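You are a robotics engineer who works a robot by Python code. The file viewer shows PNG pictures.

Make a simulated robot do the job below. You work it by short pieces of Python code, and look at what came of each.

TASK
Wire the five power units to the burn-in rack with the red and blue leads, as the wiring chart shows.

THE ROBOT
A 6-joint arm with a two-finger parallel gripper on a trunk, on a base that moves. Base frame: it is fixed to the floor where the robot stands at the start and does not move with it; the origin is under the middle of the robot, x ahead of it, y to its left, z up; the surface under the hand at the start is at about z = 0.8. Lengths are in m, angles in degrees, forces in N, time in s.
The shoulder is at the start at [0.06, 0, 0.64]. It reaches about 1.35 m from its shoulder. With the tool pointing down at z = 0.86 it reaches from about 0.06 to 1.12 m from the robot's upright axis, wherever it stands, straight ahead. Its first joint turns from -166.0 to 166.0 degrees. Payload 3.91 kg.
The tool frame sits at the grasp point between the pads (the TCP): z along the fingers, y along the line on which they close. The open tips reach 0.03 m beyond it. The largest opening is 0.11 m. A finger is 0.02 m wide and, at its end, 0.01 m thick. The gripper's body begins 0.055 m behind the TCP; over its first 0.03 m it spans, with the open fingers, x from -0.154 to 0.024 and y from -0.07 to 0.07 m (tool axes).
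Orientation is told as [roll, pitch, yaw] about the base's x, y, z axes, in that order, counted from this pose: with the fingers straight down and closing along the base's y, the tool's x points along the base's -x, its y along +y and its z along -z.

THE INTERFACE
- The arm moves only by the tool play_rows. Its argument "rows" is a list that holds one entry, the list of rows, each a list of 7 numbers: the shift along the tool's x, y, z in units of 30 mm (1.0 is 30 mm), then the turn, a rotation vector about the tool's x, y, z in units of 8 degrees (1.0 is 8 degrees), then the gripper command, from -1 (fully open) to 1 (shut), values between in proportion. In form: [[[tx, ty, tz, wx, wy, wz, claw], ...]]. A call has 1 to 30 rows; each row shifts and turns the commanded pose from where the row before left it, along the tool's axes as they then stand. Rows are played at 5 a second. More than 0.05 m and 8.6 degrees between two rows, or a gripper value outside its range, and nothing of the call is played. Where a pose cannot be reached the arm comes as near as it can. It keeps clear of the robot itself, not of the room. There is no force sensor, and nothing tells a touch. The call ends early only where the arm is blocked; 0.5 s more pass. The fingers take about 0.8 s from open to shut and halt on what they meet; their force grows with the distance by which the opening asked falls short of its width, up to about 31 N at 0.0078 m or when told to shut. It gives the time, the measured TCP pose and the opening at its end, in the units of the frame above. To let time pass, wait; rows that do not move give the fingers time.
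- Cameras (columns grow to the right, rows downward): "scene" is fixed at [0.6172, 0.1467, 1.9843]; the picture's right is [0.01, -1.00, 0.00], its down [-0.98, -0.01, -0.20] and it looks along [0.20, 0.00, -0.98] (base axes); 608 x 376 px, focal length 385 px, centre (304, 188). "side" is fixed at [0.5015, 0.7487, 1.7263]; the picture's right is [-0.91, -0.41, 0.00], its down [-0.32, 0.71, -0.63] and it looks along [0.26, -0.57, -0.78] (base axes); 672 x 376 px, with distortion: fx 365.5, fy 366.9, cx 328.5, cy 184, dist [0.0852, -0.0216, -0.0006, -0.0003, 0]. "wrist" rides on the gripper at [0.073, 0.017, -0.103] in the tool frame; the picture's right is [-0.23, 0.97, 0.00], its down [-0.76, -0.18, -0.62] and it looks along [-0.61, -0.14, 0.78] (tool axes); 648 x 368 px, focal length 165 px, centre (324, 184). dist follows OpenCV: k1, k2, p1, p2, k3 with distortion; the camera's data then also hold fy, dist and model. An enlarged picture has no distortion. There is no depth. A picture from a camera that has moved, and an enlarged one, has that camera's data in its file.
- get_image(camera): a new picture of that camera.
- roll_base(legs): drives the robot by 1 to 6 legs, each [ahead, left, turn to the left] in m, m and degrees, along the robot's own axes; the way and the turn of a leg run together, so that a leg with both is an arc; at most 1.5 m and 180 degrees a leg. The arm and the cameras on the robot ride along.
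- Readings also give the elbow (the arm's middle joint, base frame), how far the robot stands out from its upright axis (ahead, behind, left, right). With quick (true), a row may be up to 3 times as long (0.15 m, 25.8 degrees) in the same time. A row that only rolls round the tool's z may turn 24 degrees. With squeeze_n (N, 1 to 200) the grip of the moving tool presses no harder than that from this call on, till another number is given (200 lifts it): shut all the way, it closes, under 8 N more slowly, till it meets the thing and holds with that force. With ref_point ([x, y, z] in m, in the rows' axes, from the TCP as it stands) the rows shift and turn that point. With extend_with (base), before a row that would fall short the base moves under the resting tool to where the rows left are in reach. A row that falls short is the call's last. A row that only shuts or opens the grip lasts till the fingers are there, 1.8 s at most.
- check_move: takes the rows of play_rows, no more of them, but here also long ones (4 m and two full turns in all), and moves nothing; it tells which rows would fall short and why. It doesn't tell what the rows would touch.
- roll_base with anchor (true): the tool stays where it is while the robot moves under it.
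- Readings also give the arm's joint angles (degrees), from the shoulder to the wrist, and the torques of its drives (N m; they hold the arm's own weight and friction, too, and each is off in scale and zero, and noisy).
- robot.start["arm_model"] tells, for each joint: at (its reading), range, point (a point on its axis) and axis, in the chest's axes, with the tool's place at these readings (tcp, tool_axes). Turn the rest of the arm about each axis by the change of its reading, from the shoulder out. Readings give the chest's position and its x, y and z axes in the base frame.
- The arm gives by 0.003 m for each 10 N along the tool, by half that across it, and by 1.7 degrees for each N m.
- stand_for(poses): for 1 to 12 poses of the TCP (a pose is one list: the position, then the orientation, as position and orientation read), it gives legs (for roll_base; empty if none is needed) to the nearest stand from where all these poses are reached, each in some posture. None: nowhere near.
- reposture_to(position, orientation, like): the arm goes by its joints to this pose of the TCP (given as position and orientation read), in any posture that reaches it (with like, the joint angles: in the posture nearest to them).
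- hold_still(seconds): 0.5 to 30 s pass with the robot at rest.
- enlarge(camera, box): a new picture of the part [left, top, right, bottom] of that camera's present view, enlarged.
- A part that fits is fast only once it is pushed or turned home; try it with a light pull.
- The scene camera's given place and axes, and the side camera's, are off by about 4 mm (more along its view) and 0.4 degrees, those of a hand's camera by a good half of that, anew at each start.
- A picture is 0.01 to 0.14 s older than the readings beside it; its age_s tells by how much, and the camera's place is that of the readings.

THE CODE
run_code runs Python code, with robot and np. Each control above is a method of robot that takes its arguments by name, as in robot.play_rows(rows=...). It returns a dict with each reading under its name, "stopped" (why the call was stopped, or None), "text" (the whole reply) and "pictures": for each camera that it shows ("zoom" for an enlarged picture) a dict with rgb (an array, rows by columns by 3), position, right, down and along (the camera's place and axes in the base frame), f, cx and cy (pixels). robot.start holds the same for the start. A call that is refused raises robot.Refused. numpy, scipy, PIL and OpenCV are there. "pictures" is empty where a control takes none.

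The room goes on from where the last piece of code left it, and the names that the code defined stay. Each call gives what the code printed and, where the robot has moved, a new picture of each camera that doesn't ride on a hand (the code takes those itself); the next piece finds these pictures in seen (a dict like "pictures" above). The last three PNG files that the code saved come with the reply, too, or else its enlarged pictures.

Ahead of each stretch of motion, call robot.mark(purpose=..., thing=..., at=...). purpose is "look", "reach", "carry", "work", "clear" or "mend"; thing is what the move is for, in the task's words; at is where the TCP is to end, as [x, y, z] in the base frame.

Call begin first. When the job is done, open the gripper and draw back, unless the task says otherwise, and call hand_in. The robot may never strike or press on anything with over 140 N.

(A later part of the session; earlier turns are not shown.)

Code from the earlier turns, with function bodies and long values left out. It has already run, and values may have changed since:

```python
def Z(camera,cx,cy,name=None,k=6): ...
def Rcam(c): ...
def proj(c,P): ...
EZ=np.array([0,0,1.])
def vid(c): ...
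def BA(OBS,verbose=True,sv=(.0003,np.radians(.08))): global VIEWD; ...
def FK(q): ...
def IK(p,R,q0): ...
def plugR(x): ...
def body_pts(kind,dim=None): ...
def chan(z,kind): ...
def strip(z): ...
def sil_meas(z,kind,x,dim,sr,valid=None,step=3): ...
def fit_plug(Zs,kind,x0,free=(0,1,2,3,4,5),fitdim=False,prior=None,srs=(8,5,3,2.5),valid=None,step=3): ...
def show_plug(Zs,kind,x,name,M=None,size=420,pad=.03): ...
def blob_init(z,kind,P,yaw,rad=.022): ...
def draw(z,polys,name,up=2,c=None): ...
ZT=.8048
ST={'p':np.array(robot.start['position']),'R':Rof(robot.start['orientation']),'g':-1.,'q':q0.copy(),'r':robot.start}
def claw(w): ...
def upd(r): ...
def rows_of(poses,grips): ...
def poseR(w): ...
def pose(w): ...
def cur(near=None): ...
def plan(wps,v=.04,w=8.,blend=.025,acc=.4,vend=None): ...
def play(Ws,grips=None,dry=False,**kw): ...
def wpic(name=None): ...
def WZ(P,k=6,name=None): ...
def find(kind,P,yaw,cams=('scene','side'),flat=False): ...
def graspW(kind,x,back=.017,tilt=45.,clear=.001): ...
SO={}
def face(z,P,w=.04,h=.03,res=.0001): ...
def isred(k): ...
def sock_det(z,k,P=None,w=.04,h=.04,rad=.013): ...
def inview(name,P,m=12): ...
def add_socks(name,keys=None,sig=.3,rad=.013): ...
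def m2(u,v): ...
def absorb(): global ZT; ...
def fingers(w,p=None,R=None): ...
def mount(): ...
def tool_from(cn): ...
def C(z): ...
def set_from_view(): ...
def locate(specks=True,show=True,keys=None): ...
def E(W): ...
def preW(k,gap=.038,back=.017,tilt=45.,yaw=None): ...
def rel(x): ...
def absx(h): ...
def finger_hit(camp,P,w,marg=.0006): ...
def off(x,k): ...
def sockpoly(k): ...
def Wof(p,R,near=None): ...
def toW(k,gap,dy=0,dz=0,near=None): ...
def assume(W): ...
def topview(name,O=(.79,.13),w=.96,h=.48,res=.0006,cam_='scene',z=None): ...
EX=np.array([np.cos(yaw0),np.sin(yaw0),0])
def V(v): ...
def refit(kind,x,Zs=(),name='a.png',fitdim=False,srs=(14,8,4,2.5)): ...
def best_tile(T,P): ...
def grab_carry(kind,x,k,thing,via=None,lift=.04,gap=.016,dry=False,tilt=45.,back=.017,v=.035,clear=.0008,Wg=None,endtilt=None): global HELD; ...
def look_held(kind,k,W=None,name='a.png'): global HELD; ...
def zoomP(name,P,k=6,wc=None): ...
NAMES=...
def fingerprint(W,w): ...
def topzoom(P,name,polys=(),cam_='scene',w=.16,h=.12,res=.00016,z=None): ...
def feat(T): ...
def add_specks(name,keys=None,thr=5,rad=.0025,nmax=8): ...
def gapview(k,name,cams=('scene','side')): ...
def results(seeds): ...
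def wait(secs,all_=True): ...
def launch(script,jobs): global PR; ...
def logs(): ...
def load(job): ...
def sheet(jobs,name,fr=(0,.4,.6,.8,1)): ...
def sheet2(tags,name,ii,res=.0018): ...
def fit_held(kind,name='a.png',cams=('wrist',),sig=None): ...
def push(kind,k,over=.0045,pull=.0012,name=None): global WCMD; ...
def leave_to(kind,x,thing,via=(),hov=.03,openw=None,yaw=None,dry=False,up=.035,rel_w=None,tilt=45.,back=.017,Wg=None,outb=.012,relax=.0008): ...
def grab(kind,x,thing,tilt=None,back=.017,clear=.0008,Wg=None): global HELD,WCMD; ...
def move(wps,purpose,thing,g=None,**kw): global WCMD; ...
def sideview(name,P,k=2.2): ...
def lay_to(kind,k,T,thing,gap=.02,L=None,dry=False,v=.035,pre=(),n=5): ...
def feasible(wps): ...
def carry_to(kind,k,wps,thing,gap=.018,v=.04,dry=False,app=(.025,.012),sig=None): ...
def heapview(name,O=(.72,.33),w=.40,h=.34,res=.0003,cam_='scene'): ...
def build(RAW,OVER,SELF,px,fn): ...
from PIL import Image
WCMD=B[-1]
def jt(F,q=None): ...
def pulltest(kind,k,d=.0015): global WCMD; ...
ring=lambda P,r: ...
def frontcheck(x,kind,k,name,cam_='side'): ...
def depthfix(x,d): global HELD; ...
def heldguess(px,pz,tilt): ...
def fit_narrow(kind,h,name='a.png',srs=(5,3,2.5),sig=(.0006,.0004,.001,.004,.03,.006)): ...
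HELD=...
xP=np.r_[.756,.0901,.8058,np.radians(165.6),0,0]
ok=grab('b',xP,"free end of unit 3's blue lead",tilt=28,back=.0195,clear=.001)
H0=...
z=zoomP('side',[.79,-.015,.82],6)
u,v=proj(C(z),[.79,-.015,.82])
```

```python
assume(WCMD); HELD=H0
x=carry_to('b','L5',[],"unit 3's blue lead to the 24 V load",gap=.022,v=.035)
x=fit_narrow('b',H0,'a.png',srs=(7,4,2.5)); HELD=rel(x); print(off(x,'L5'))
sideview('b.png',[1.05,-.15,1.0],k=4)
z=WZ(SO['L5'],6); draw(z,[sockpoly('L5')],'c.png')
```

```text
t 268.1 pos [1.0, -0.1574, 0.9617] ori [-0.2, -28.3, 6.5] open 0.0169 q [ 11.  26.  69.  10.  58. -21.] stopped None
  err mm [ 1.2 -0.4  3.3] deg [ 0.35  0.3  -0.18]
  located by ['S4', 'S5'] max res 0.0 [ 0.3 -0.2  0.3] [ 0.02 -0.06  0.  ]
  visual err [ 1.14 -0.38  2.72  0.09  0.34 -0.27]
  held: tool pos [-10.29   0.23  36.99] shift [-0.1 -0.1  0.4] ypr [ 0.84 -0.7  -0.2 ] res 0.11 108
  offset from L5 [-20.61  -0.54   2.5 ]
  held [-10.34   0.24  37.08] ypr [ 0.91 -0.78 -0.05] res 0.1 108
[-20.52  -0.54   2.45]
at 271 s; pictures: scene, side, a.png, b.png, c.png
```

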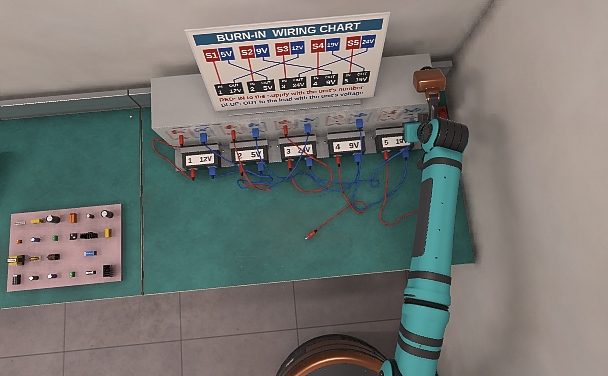

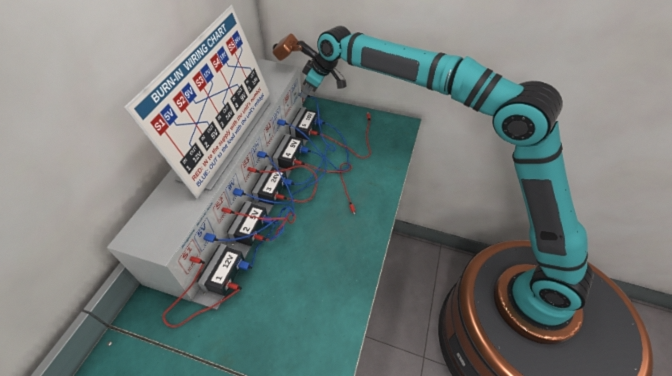

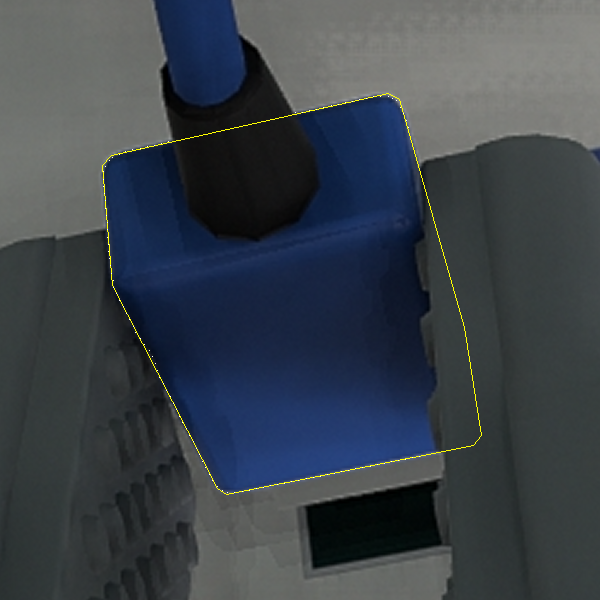

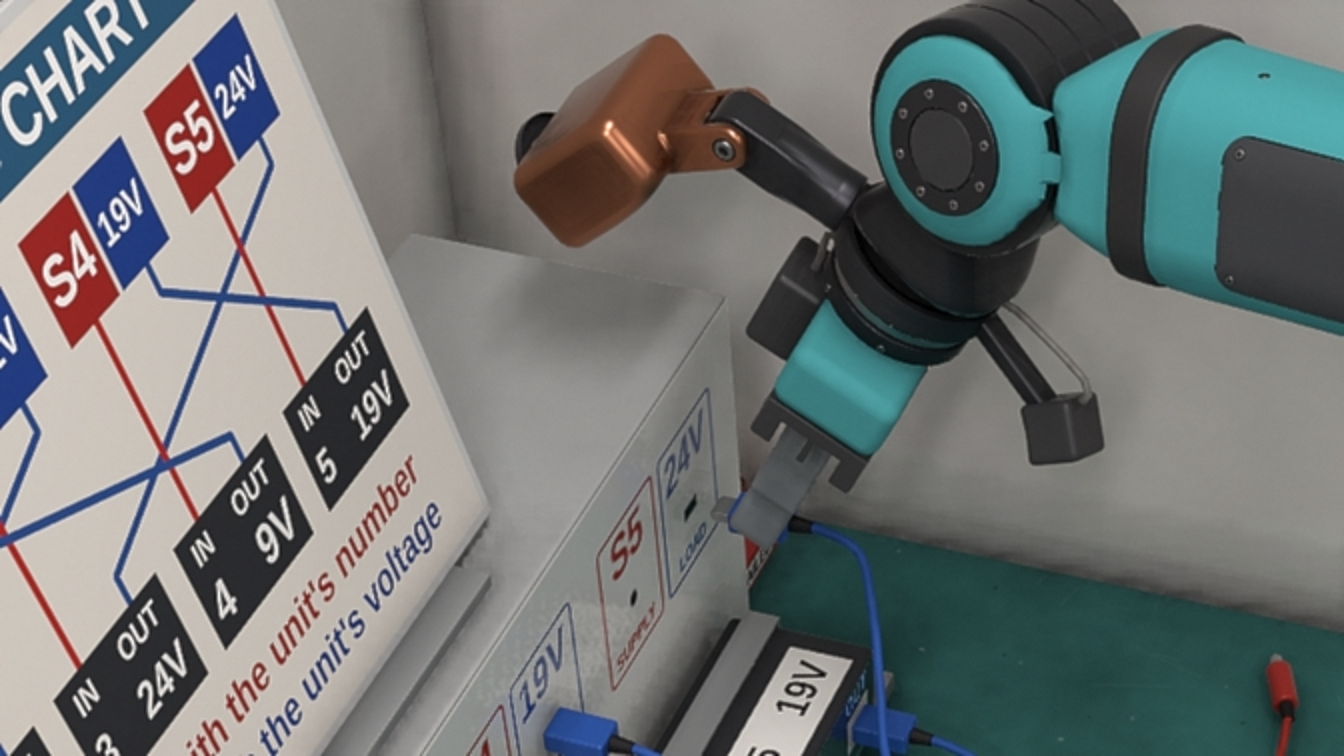

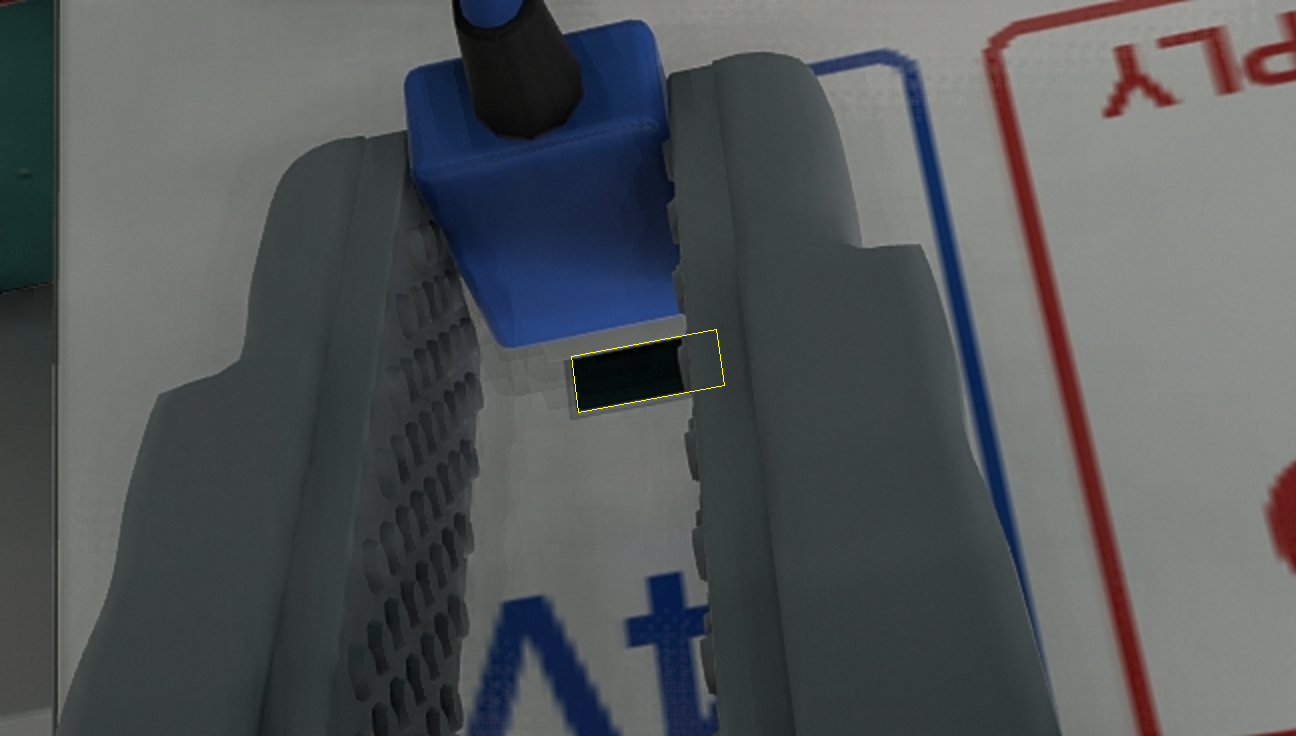

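```python
frontcheck(x,'b','L5','a.png')
```

```text
at 271 s; pictures: a.png
```

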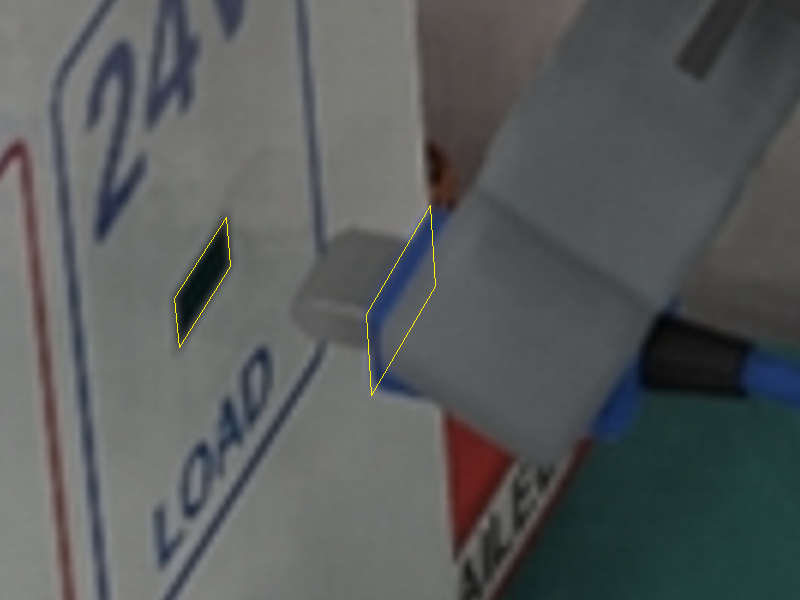

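```python
H0=HELD
x=push('b','L5',over=.0048,pull=.002)
print(jt(-EX*4).round(2))
x=fit_narrow('b',H0,None); print(off(x,'L5'))
gapview('L5','a.png',cams=('side',))
heapview('b.png',O=(.83,-.05),w=.56,h=.36,res=.00042,cam_='side')
xP,ZP,M=find('r',(.707,.127),129,flat=True)
```

```text
t 273.5 pos [1.0201, -0.1547, 0.9589] ori [-0.2, -27.6, 5.3] open 0.0169 q [ 11.  29.  65.   8.  59. -18.] stopped None
  err mm [ 1.5 -0.3 -0.1] deg [-0.04  0.04  0.05]
  torque change [-1.94 -0.37  0.11  1.94  0.14  1.4  -0.05]
  located by ['S4', 'S5'] max res 0.0 [ 0.2 -0.8 -0.3] [ 0.13  0.07 -0.07]
  visual err [ 2.37  0.66 -0.19 -0.04 -0.13  0.08]
  held: tool pos [-10.38   0.15  37.13] shift [-0.  -0.1  0.1] ypr [-0.22  0.06 -0.08] res 0.11 109
  offset from L5 [ 0.49  0.31 -0.27]
[ 1.01 -1.12  0.79 -0.24  0.81  0.  ]
  held [-10.53   0.15  37.34] ypr [-0.07 -0.11  0.13] res 0.13 109
[ 0.71  0.31 -0.39]
r [0.6994 0.1413 0.8068] [128.9   0.    0. ] res 0.28 83
at 273 s; pictures: scene, side, a.png, b.png
```

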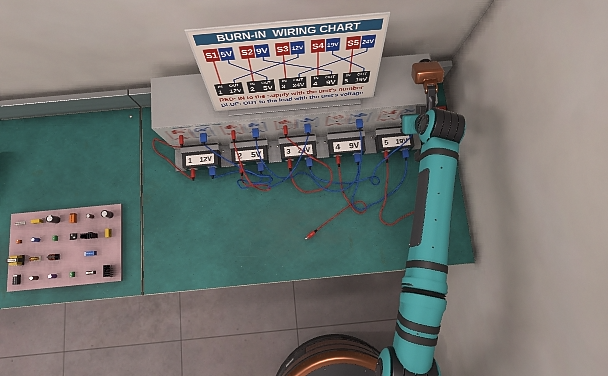

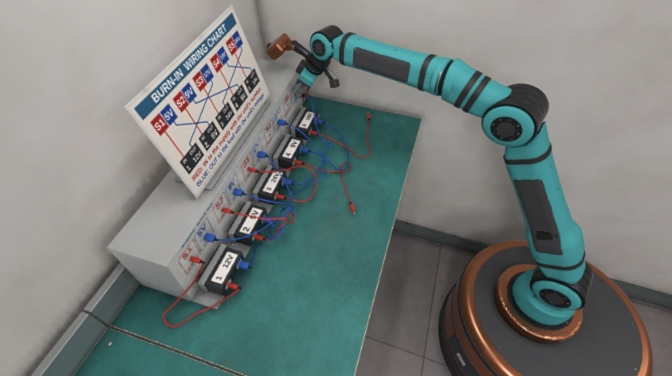

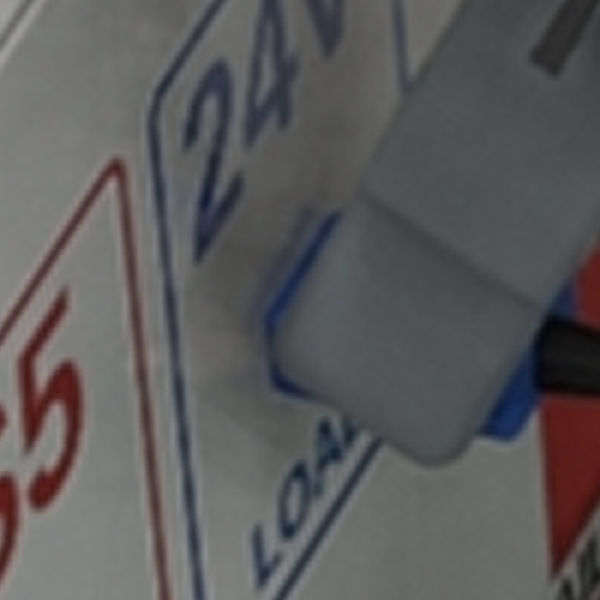

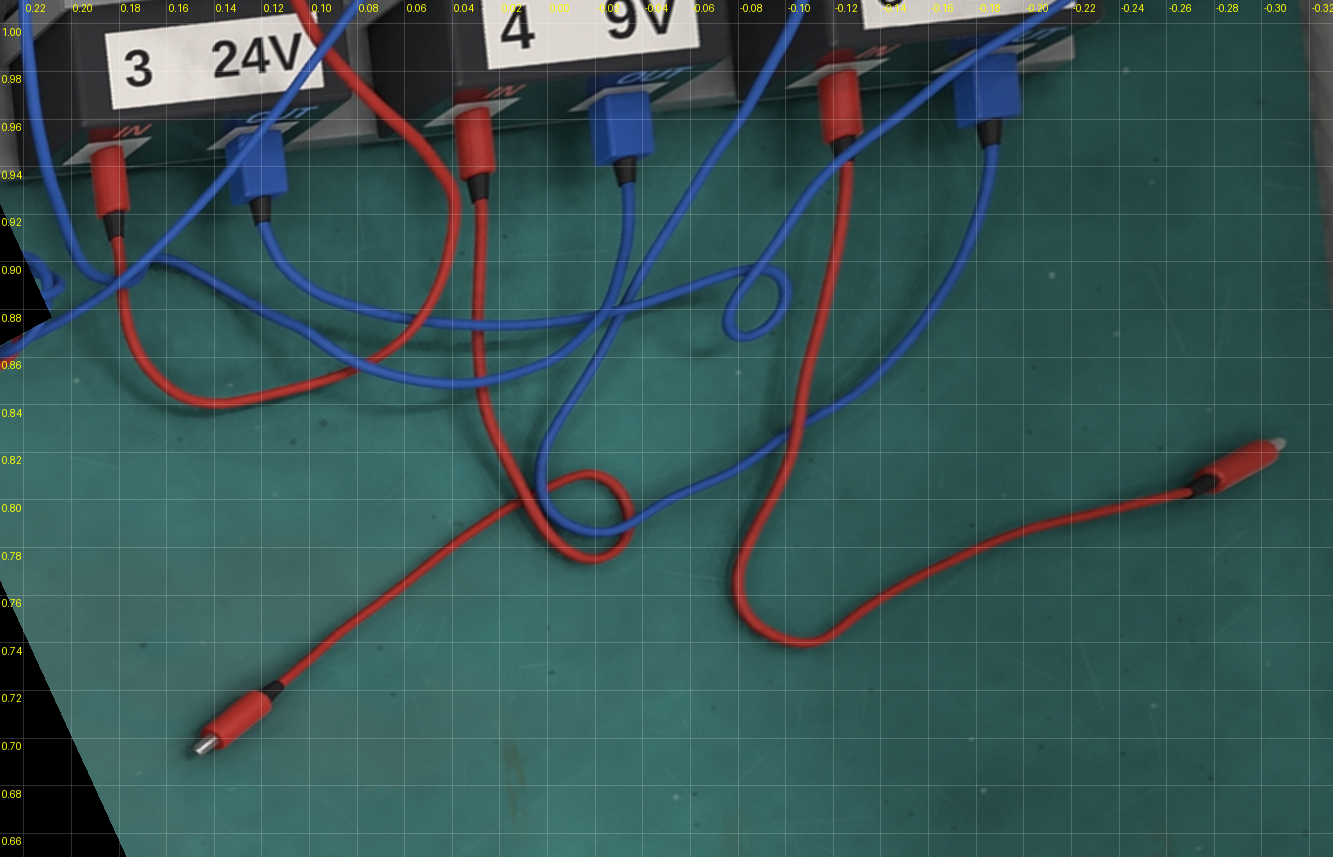

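```python
z1=Z('scene',465,40,'a.png',k=4); z2=Z('side',262,35,'b.png',k=4); z3=Z('scene',420,305,'c.png',k=4)
for z,n in((z1,'scene'),(z2,'side'),(z3,'scene')): z['name']=n
xR5,ZR5,M=find('r',(.813,-.285),-62,cams=('side',),flat=True)
```

```text
r [ 0.8197 -0.2987  0.8068] [-61.3   0.    0. ] res 0.1 31
at 273 s; pictures: a.png, b.png, c.png
```

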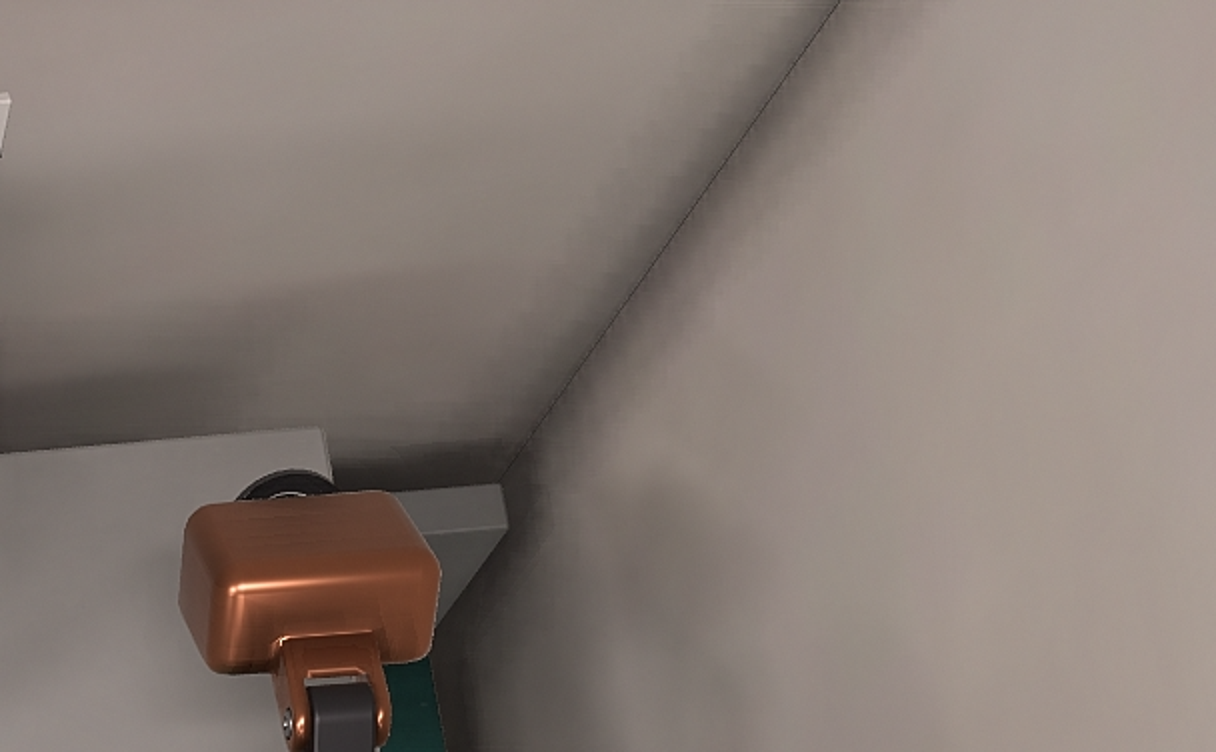

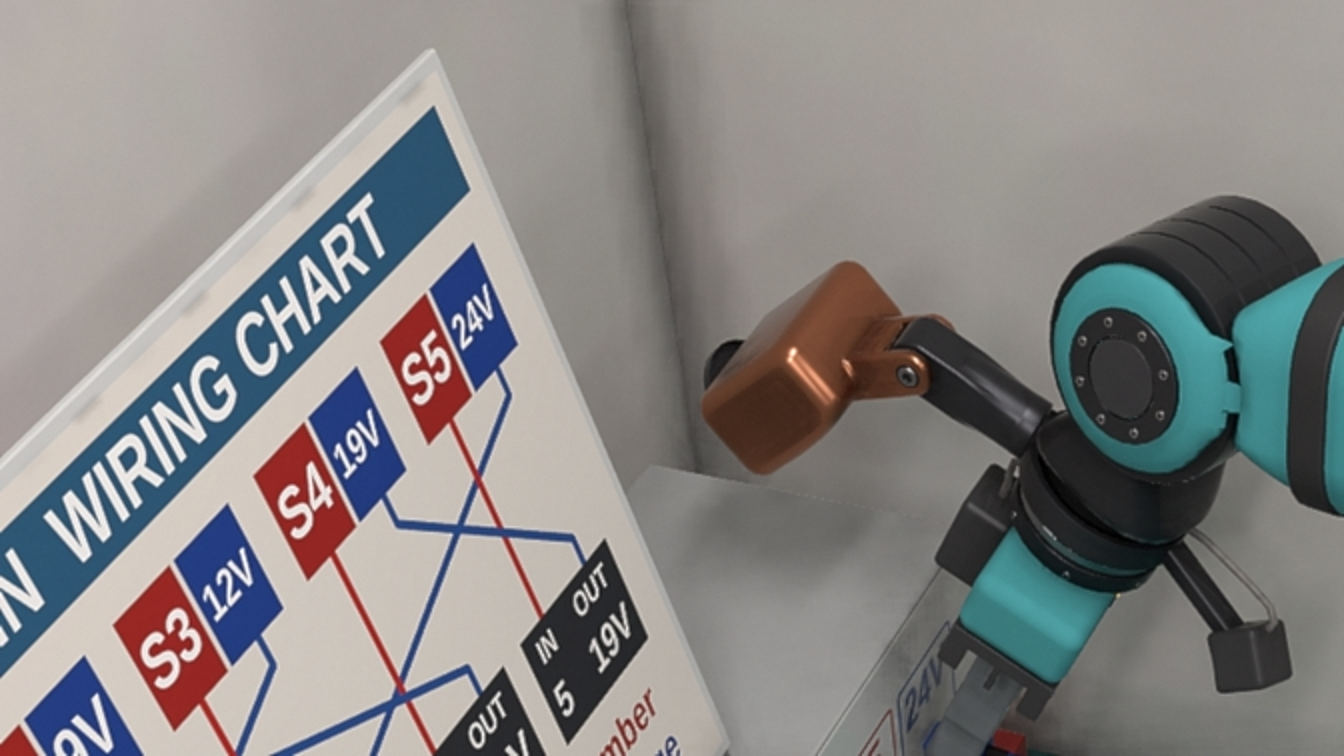

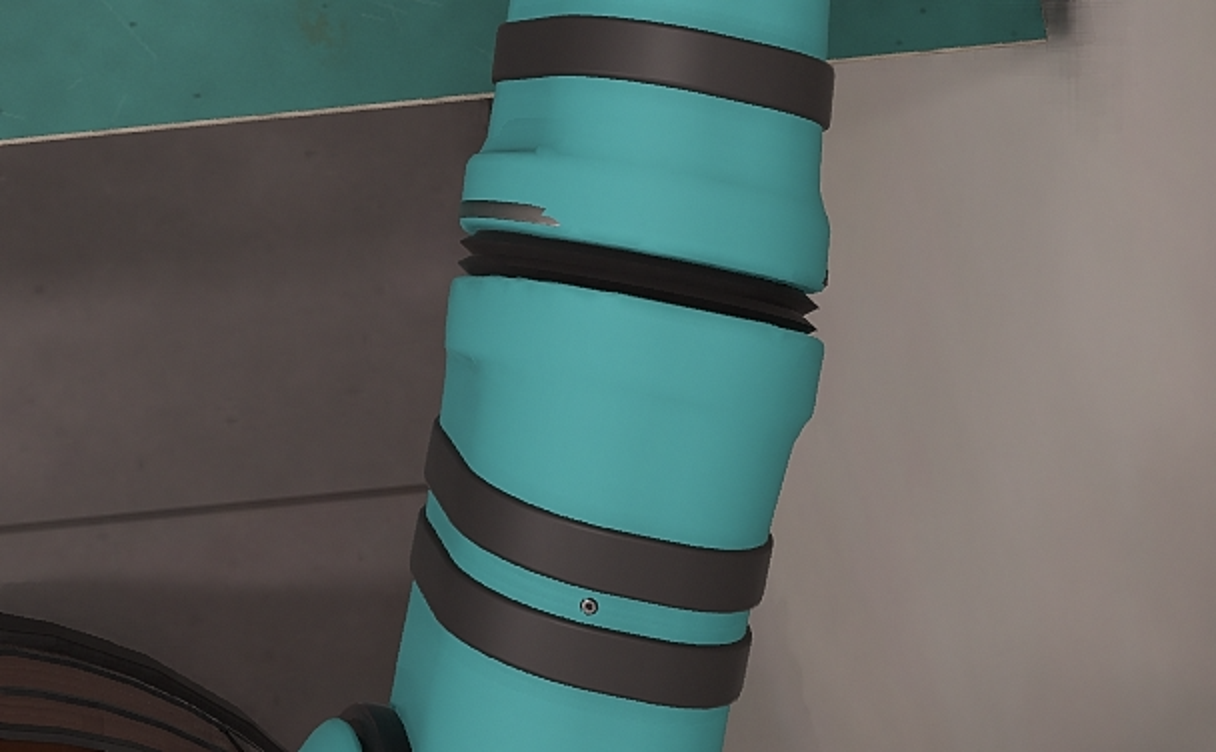

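```python
def rayof(z,u,v):
    c=C(z); d=np.array([(u/2-c['cx'])/c['f'],(v/2-c['cy'])/c['f'],1])@Rcam(c); return c['position'],d/np.linalg.norm(d)
def tri(a,b):
    t=np.linalg.lstsq(np.c_[a[1],-b[1]],b[0]-a[0],rcond=None)[0]; P,Q=a[0]+t[0]*a[1],b[0]+t[1]*b[1]; return (P+Q)/2,np.linalg.norm(P-Q)
for p1,p2 in(((838,2),(622,2)),((505,475),(697,465))):
    a,b=rayof(z1,*p1),rayof(z2,*p2); t=np.linalg.solve(np.c_[a[1][:2],-b[1][:2]],(b[0]-a[0])[:2]); K=(a[0]+t[0]*a[1]); print('corner',K[:2])
# copper: left-front top corner, lens top
for nm,p1,p2 in(('lens',(290,470),(712,352)),('front left',(195,510),(704,402)),('top rear left',(235,590),(793,353)),('top rear right',(425,575),(850,262))):
    P,e=tri(rayof(z1,*p1),rayof(z2,*p2)); print(nm,P.round(3),round(e,4),'tool',(ST['R'].T@(P-ST['p'])).round(3))
Kc=K[:2]; tdir=np.array([np.cos(np.radians(4.7)),np.sin(np.radians(4.7))]); nrm=np.array([-tdir[1],tdir[0]])
for t in (45,50,53):
    p,R=pose(graspW('r',xR5,tilt=t,back=.017))
    pts=np.array([[x_,y_,z_] for x_,z_ in((-.154,-.055),(-.185,-.09),(-.024,-.055)) for y_ in((-.04,.04) if x_<-.1 else (-.07,.07))])
    print(t,(((p+pts@R.T)[:,:2]-Kc)@nrm).round(3))
```

```text
corner [ 1.2633 -0.3108]
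corner [ 1.2596 -0.309 ]
lens [ 1.13  -0.149  1.094] 0.0003 tool [-0.159 -0.006 -0.07 ]
front left [ 1.116 -0.119  1.092] 0.001 tool [-0.149  0.025 -0.073]
top rear left [ 1.074 -0.121  1.122] 0.0002 tool [-0.125  0.027 -0.12 ]
top rear right [ 1.077 -0.176  1.13 ] 0.003 tool [-0.126 -0.027 -0.127]
45 [-0.005  0.027 -0.003  0.03   0.066  0.123]
50 [0.008 0.041 0.015 0.047 0.073 0.129]
53 [0.017 0.049 0.025 0.058 0.076 0.133]
at 273 s; pictures: none, as the robot has not moved
```

```python
HP=np.array([[-.159,.015,-.06],[-.159,-.015,-.06],[-.149,.03,-.06],[-.149,-.03,-.06],[-.165,.03,-.10],[-.165,-.03,-.10],[-.024,.07,-.055],[-.024,-.07,-.055],[.024,.07,-.11],[.024,-.07,-.11],[.085,.03,-.103],[.085,0,-.09]])
def wallclear(Ws):
    out=[]
    for W in Ws:
        p,R=pose(W); P=p+HP@R.T; out.append((((P[:,:2]-Kc)@nrm).min(),P[:,2].min()-ZT))
    return np.array(out).round(3)
Wg=graspW('r',xR5,tilt=51,back=.017)
via=[[.90,-.175,.97,-8,42,0],[.825,-.235,.90,-50,51,0]]
keep=dict(ST); assume(WCMD); Ws=plan([WCMD+V(EZ*.02-EX*.035)]+[np.array(v,float) for v in via]+[Wg+V(EZ*.047),Wg+V(EZ*.035),Wg],v=.045); ST.update(keep)
print(wallclear(Ws).T)
leave_to('r',xR5,'',via=via,Wg=Wg.copy(),up=.02,outb=.035,hov=.035,dry=True)
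```

```text
[[0.103 0.102 0.101 0.101 0.1   0.096 0.086 0.077 0.071 0.056 0.027 0.022 0.022]
 [0.207 0.217 0.211 0.204 0.189 0.173 0.156 0.139 0.123 0.101 0.07  0.036 0.018]]
12 rows; qmin [  9.   8.  67. -62.  30. -19.] qmax [ 12.  28. 105.   9.  59.  91.] max step [ 1.  6.  9. 13.  9. 18.]
every row is in reach
at 273 s; pictures: scene, side
```

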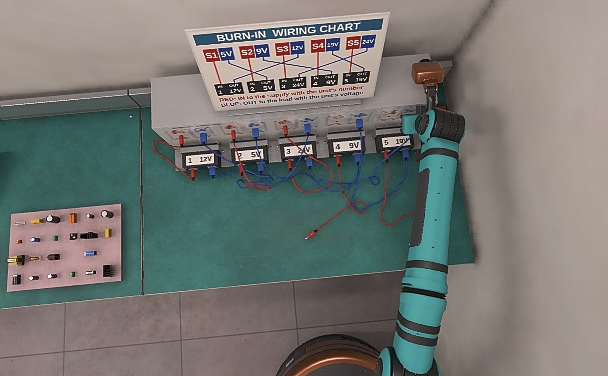

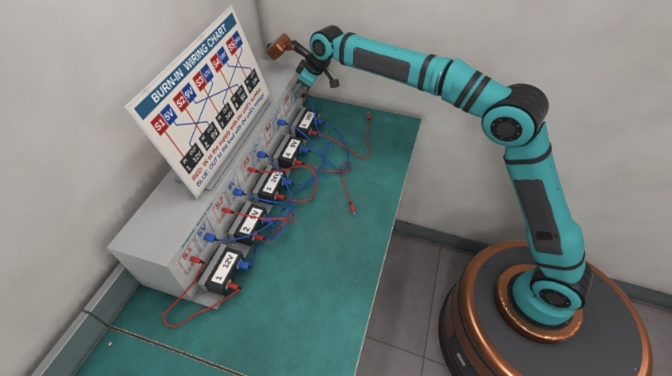

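```python
leave_to('r',xR5,"free end of unit 5's red lead",via=via,Wg=Wg.copy(),up=.02,outb=.035,hov=.035,relax=.002,rel_w=.029)
xP=refit('r',xR5,ZR5)
gapview('L5','b.png')
sideview('c.png',[.83,-.28,.92],k=4)
```

```text
t 274.1 pos [1.0208, -0.1544, 0.9586] ori [-0.1, -27.2, 5.2] open 0.0291 q [ 11.  29.  65.   8.  60. -18.] stopped None
  err mm [ 0.  -0.2 -0.5] deg [-0.09 -0.36  0.14]
t 277.0 pos [0.8012, -0.268, 0.864] ori [-0.5, -51.2, -61.1] open 0.0239 q [ 11.  12. 106. -62.  43.  91.] stopped None
  err mm [-2.5  1.2  0.5] deg [-0.17  0.2  -0.31]
  located by ['t_z3', 't_z19', 't_z9', 't_m', 't_b', 't_z36', 't_l', 't_z13'] max res 0.6 [ 0.5 -0.5  0.4] [-0.   -0.04  0.1 ]
  visual err [-1.33 -0.39  0.64 -0.09  0.08 -0.32]
  plug [ 0.8195 -0.298   0.807 ] [-61.4   1.    0. ] moved [-0.2  0.7  0.2] res 0.24 150
at 277 s; pictures: scene, side, a.png, b.png, c.png
```

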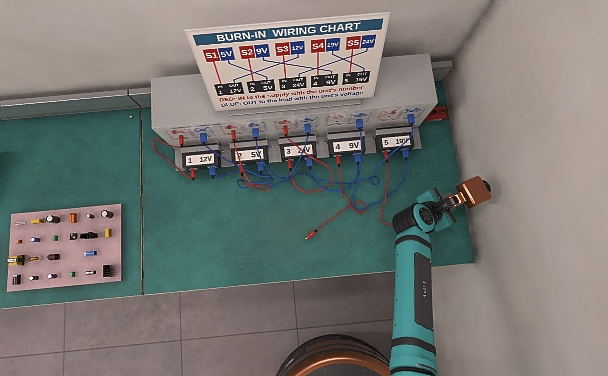

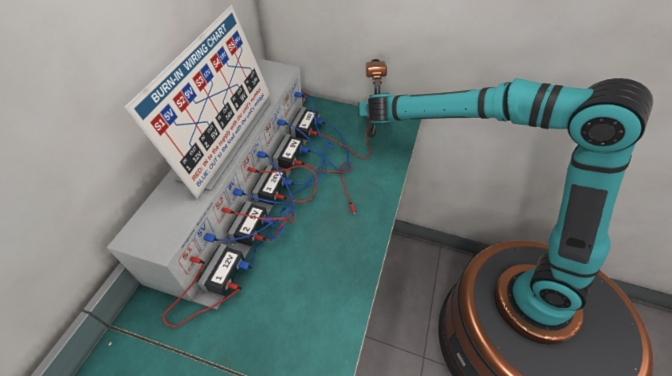

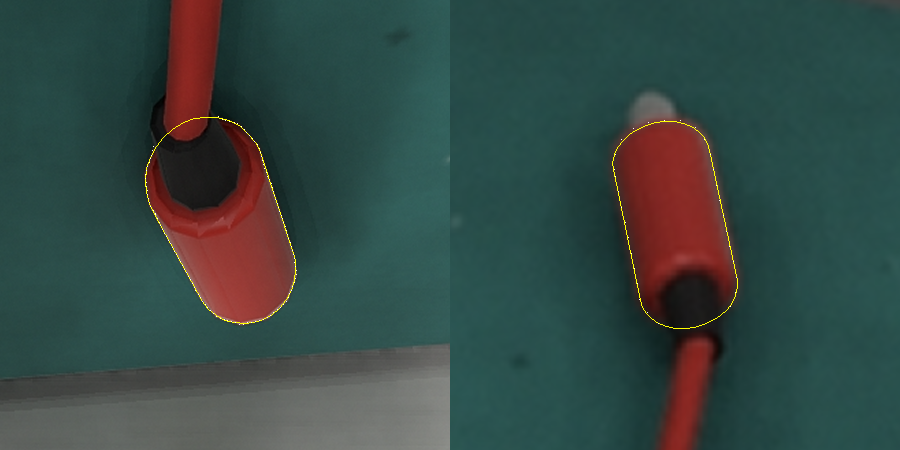

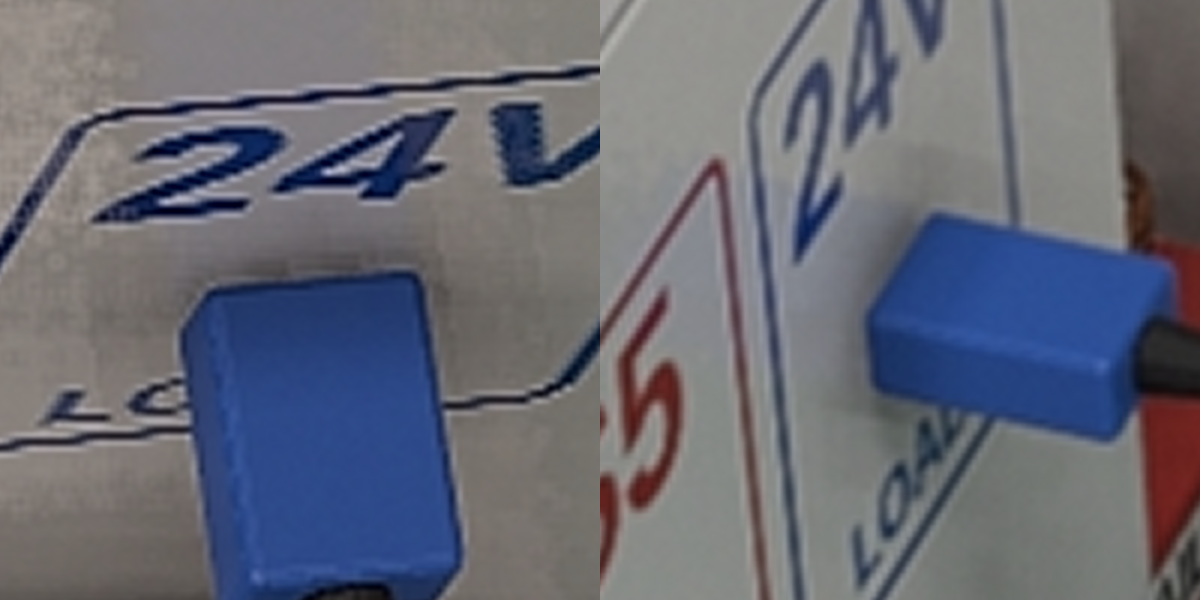

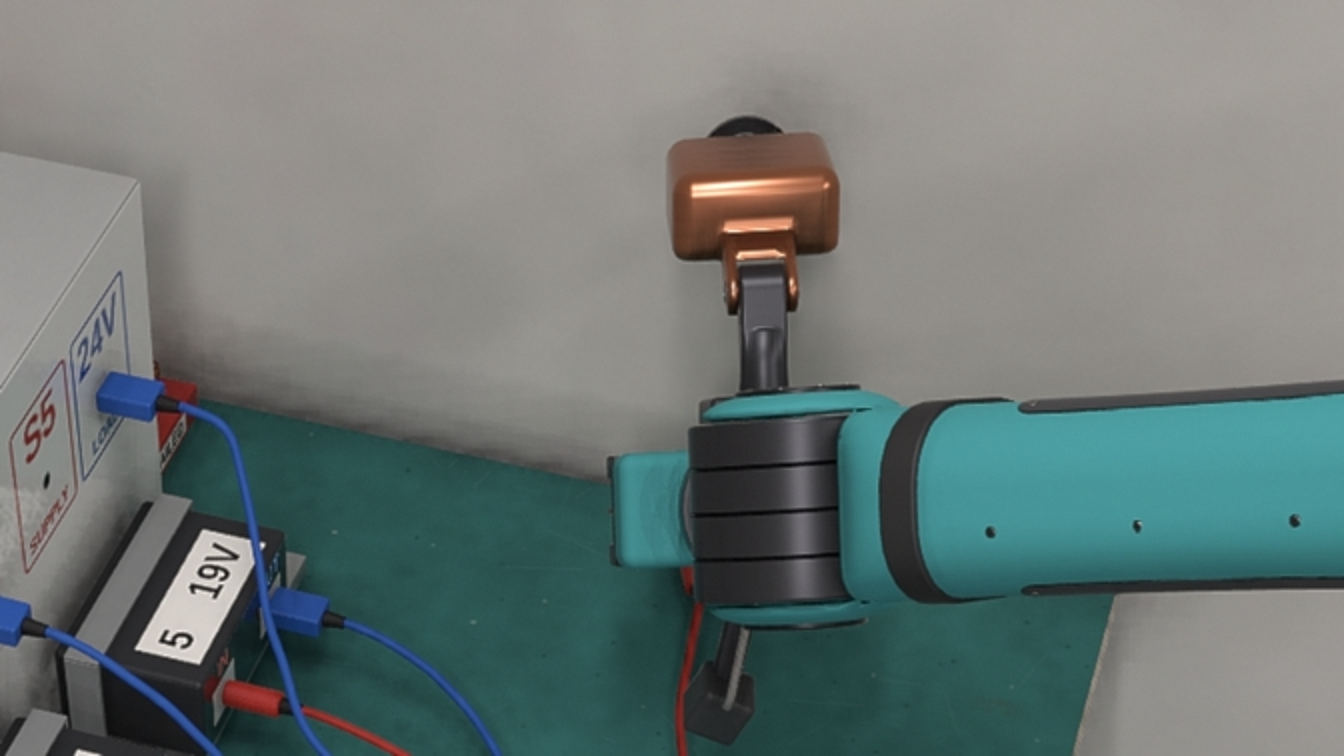

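```python
xP[4]=0; xP[2]=ZT+.0059
ok=grab('r',xP,"free end of unit 5's red lead",tilt=51,back=.017,clear=.001)
if ok:
    H0=HELD
    x=carry_to('r','S5',[WCMD+V([0,.012,.04]),[.84,-.19,.94,-30,51,0],[.925,-.105,.97,2,51,0]],"unit 5's red lead to S5",gap=.02)
    frontcheck(x,'r','S5','b.png')
    z=WZ(SO['S5'],5); draw(z,[sockpoly('S5')],'c.png')
```

```text
t 278.6 pos [0.8034, -0.2667, 0.8298] ori [0.5, -50.8, -61.6] open 0.0102 q [ 11.  14. 108. -65.  41.  96.] stopped None
  err mm [0.1 2.1 1.2] deg [ 0.21 -0.2   0.32]
t 281.6 pos [0.9866, -0.0907, 0.9523] ori [0.2, -51.3, 5.6] open 0.0101 q [  8.  18.  87.  25.  26. -32.] stopped None
  err mm [-0.1  3.2 -0.4] deg [-0.29  0.3   0.13]
  located by ['S4'] max res 0.0 [ 0.2  0.1 -0.2] [0.   0.07 0.02]
  visual err [ 0.81  3.72  0.14 -0.28  0.28  0.1 ]
  held: tool pos [-5.16 -0.25 42.71] shift [-1.  -0.5  3. ] ypr [-0.27 -0.44  0.1 ] res 0.28 61
  offset from S5 [-15.87   2.97  -0.86]
at 282 s; pictures: scene, side, a.png, b.png, c.png
```

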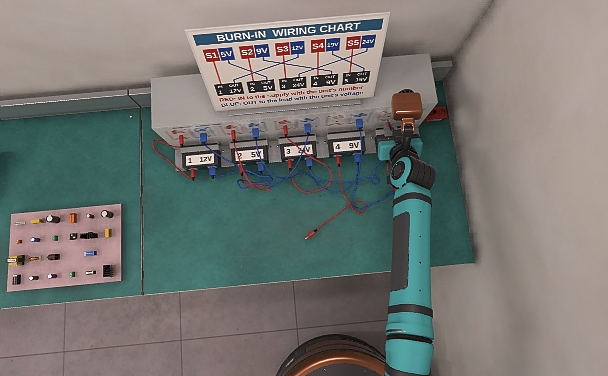

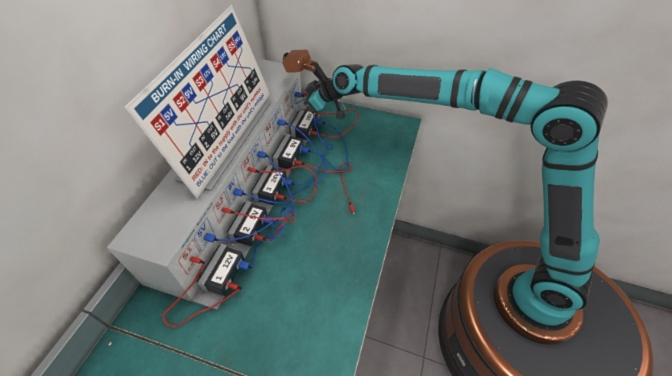

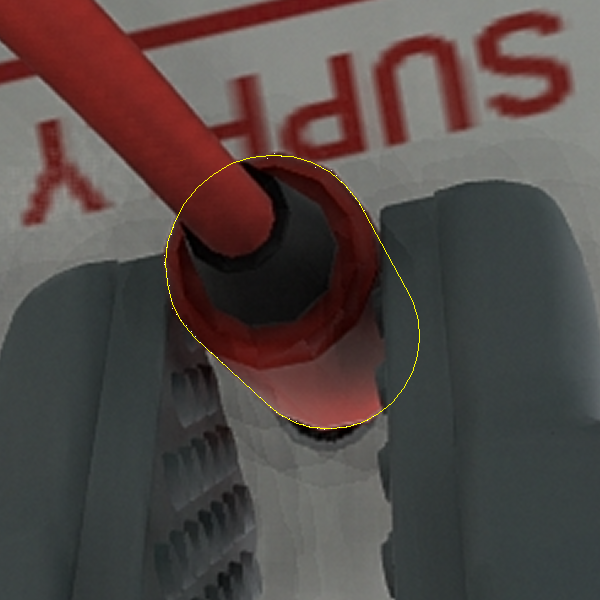

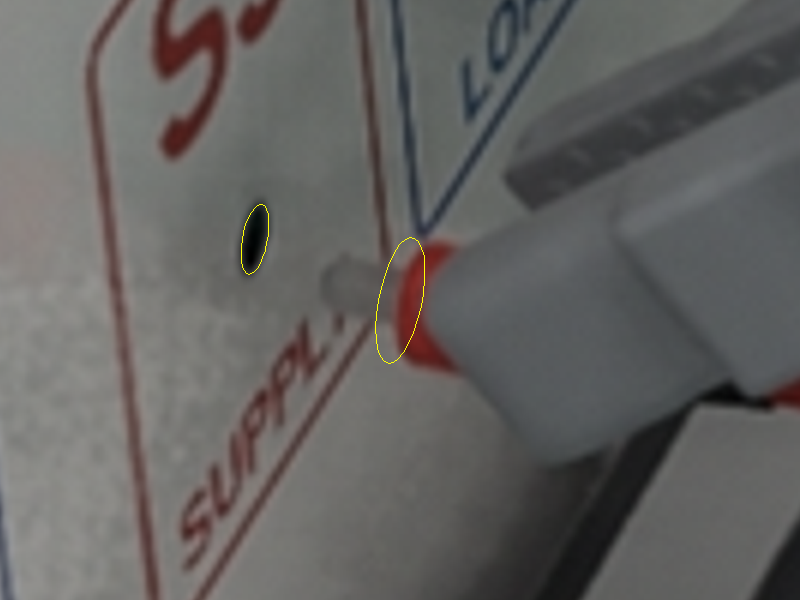

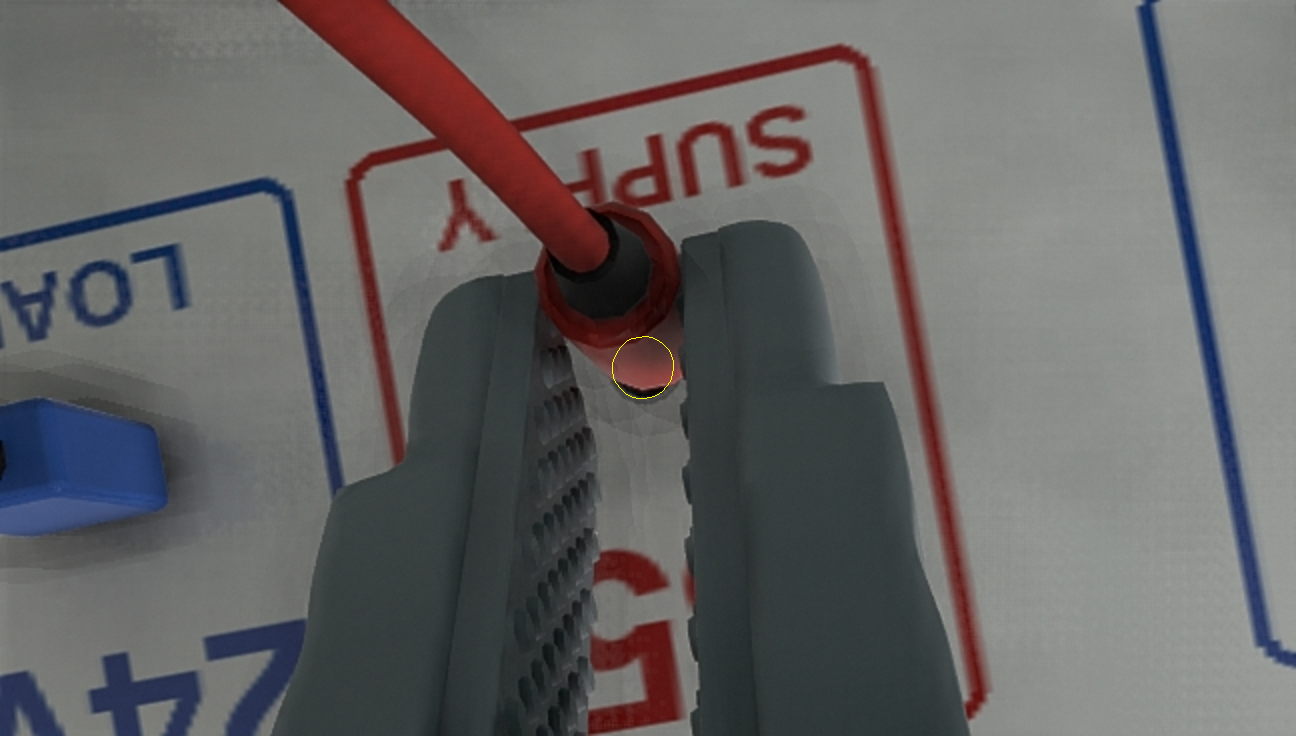

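```python
def push(kind,k,over=.0045,pull=.0012,name=None):
    global WCMD
    o=off(absx(HELD),k); g0=-o[0]/1e3; tq0=np.array(ST['r']['joint torques'])
    robot.mark(purpose='work',thing='push %s plug into %s'%({'r':'red','b':'blue'}[kind],NAMES[k]),at=[float(v) for v in pose(toW(k,0))[0]])
    g1=min(g0-.001,.012); gaps=[g1]+list(np.linspace(g1,-over,6)[1:])
    Ws=[toW(k,g) for g in gaps]
    if g0>.018 or np.abs(o[1:]).max()>1.5: Ws=[toW(k,(g0+g1)/2)]+Ws
    if pull is not None: Ws+=[Ws[-1],Ws[-1],toW(k,-.001),toW(k,pull)]
    r=play(np.array(Ws),1.); WCMD=Ws[-1]
    print('  torque change',(np.array(r['joint torques'])-tq0).round(2))
    return look_held(kind,k,WCMD,name)
x=depthfix(x,-.0018); print(off(x,'S5')); H0=HELD
x=push('r','S5',over=.0047,pull=.0018)
print(jt(-EX*4).round(2))
gapview('S5','a.png',cams=('side',))
heapview('b.png',O=(.83,.0),w=.5,h=.36,res=.0004,cam_='side')
xP,ZP,M=find('r',(.707,.131),129,flat=True)
```

```text
[-17.63   3.16  -0.52]
t 284.5 pos [1.0061, -0.0928, 0.9521] ori [0.5, -50.6, 6.2] open 0.0102 q [  8.  20.  84.  25.  28. -32.] stopped None
  err mm [ 2.2 -0.8 -1.6] deg [ 0.54 -0.24  0.32]
  torque change [ 3.48 -1.24 -0.17 -0.86 -0.49 -0.28  0.11]
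  located by ['S4'] max res 0.0 [-0.2 -0.   0.2] [-0.   -0.05 -0.02]
  visual err [ 1.29 -0.83  0.38  0.29 -0.29  0.31]
  held: tool pos [-4.22  0.25 41.4 ] shift [0.1 0.3 0.3] ypr [1.17 1.   0.31] res 0.24 67
  offset from S5 [-0.47 -0.55  0.04]
[ 0.77 -1.15  0.94 -0.15  0.52  0.  ]
r [0.7003 0.1419 0.8068] [128.9   0.    0. ] res 0.31 83
at 284 s; pictures: scene, side, a.png, b.png
```

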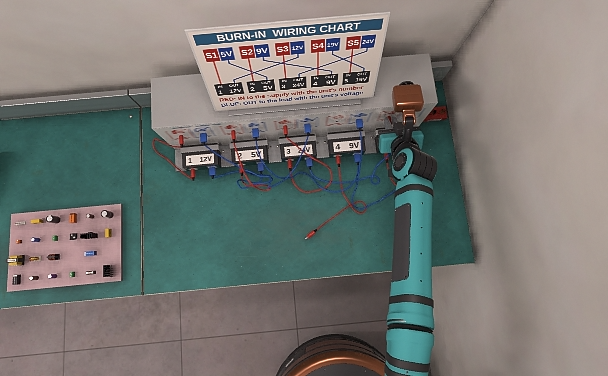

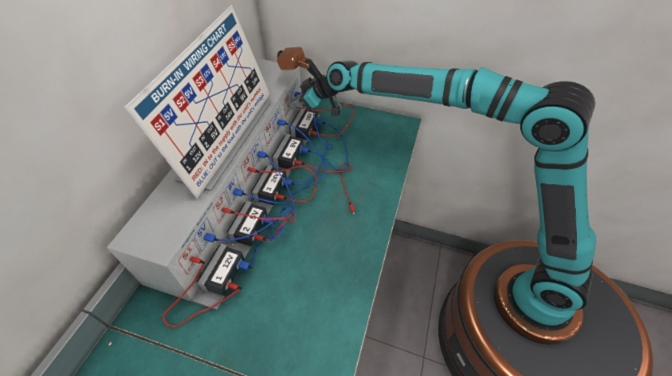

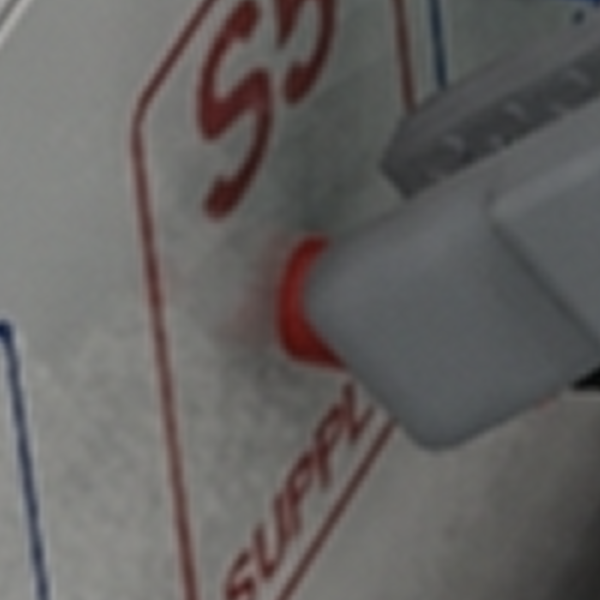

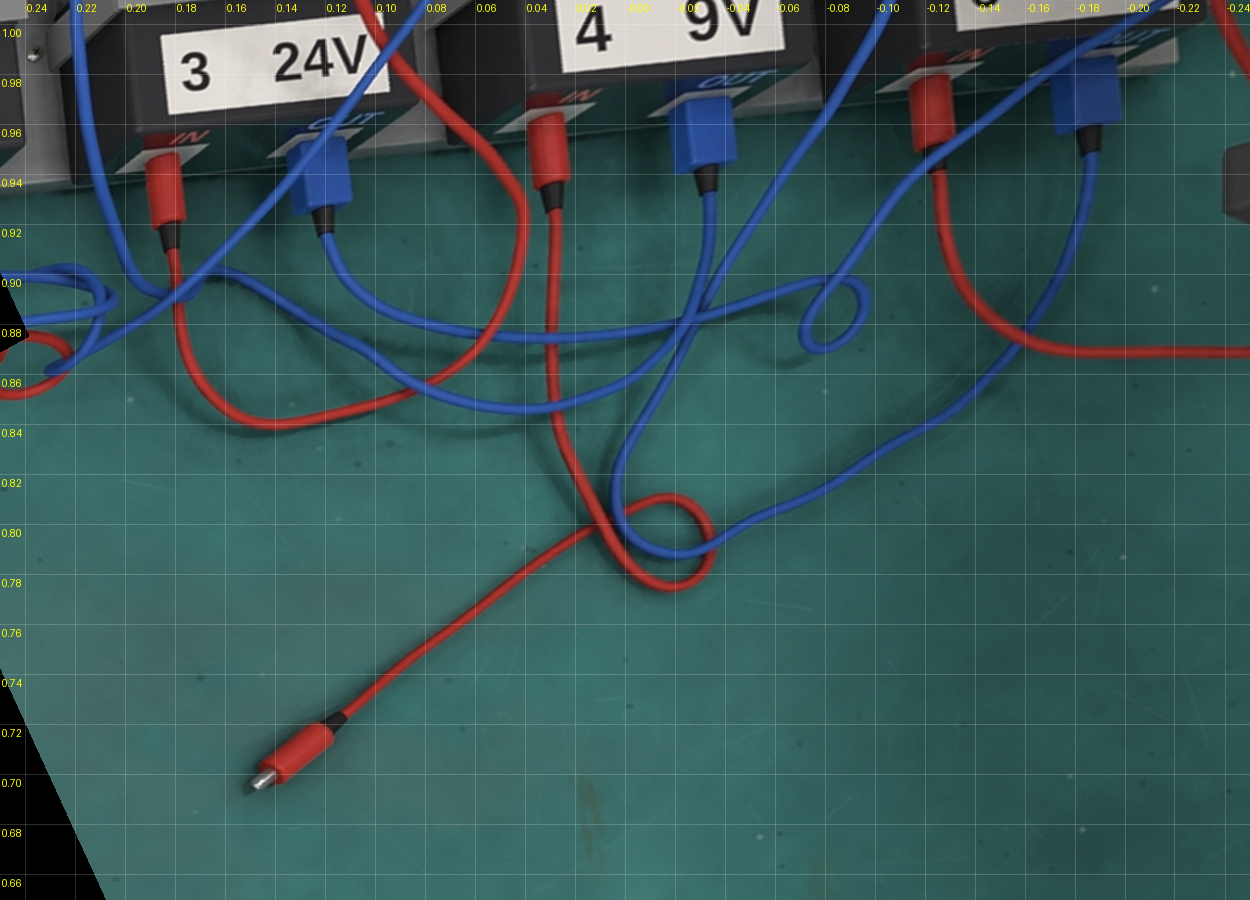

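```python
x=pulltest('r','S5')
gapview('S5','a.png',cams=('side',))
```

```text
t 284.9 pos [1.006, -0.0928, 0.9518] ori [0.5, -50.9, 6.1] open 0.0102 q [  8.  20.  84.  26.  28. -32.] stopped None
  err mm [ 3.7 -0.6 -1.8] deg [0.45 0.06 0.32]
  torque change [ 0.8  -1.63  2.9  -0.17  1.08 -0.09] 4N would give [ 0.76 -1.15  0.95 -0.14  0.51  0.  ]
  located by ['S4'] max res 0.0 [ 0.6 -0.  -0.7] [0.04 0.2  0.03]
  visual err [ 3.99 -0.21  0.    0.56  0.13  0.35]
  held: tool pos [-4.27  0.24 41.51] shift [-0.  -0.   0.1] ypr [1.47 0.54 0.35] res 0.31 68
  offset from S5 [ 0.9  -0.14 -0.24]
at 285 s; pictures: scene, side, a.png
```

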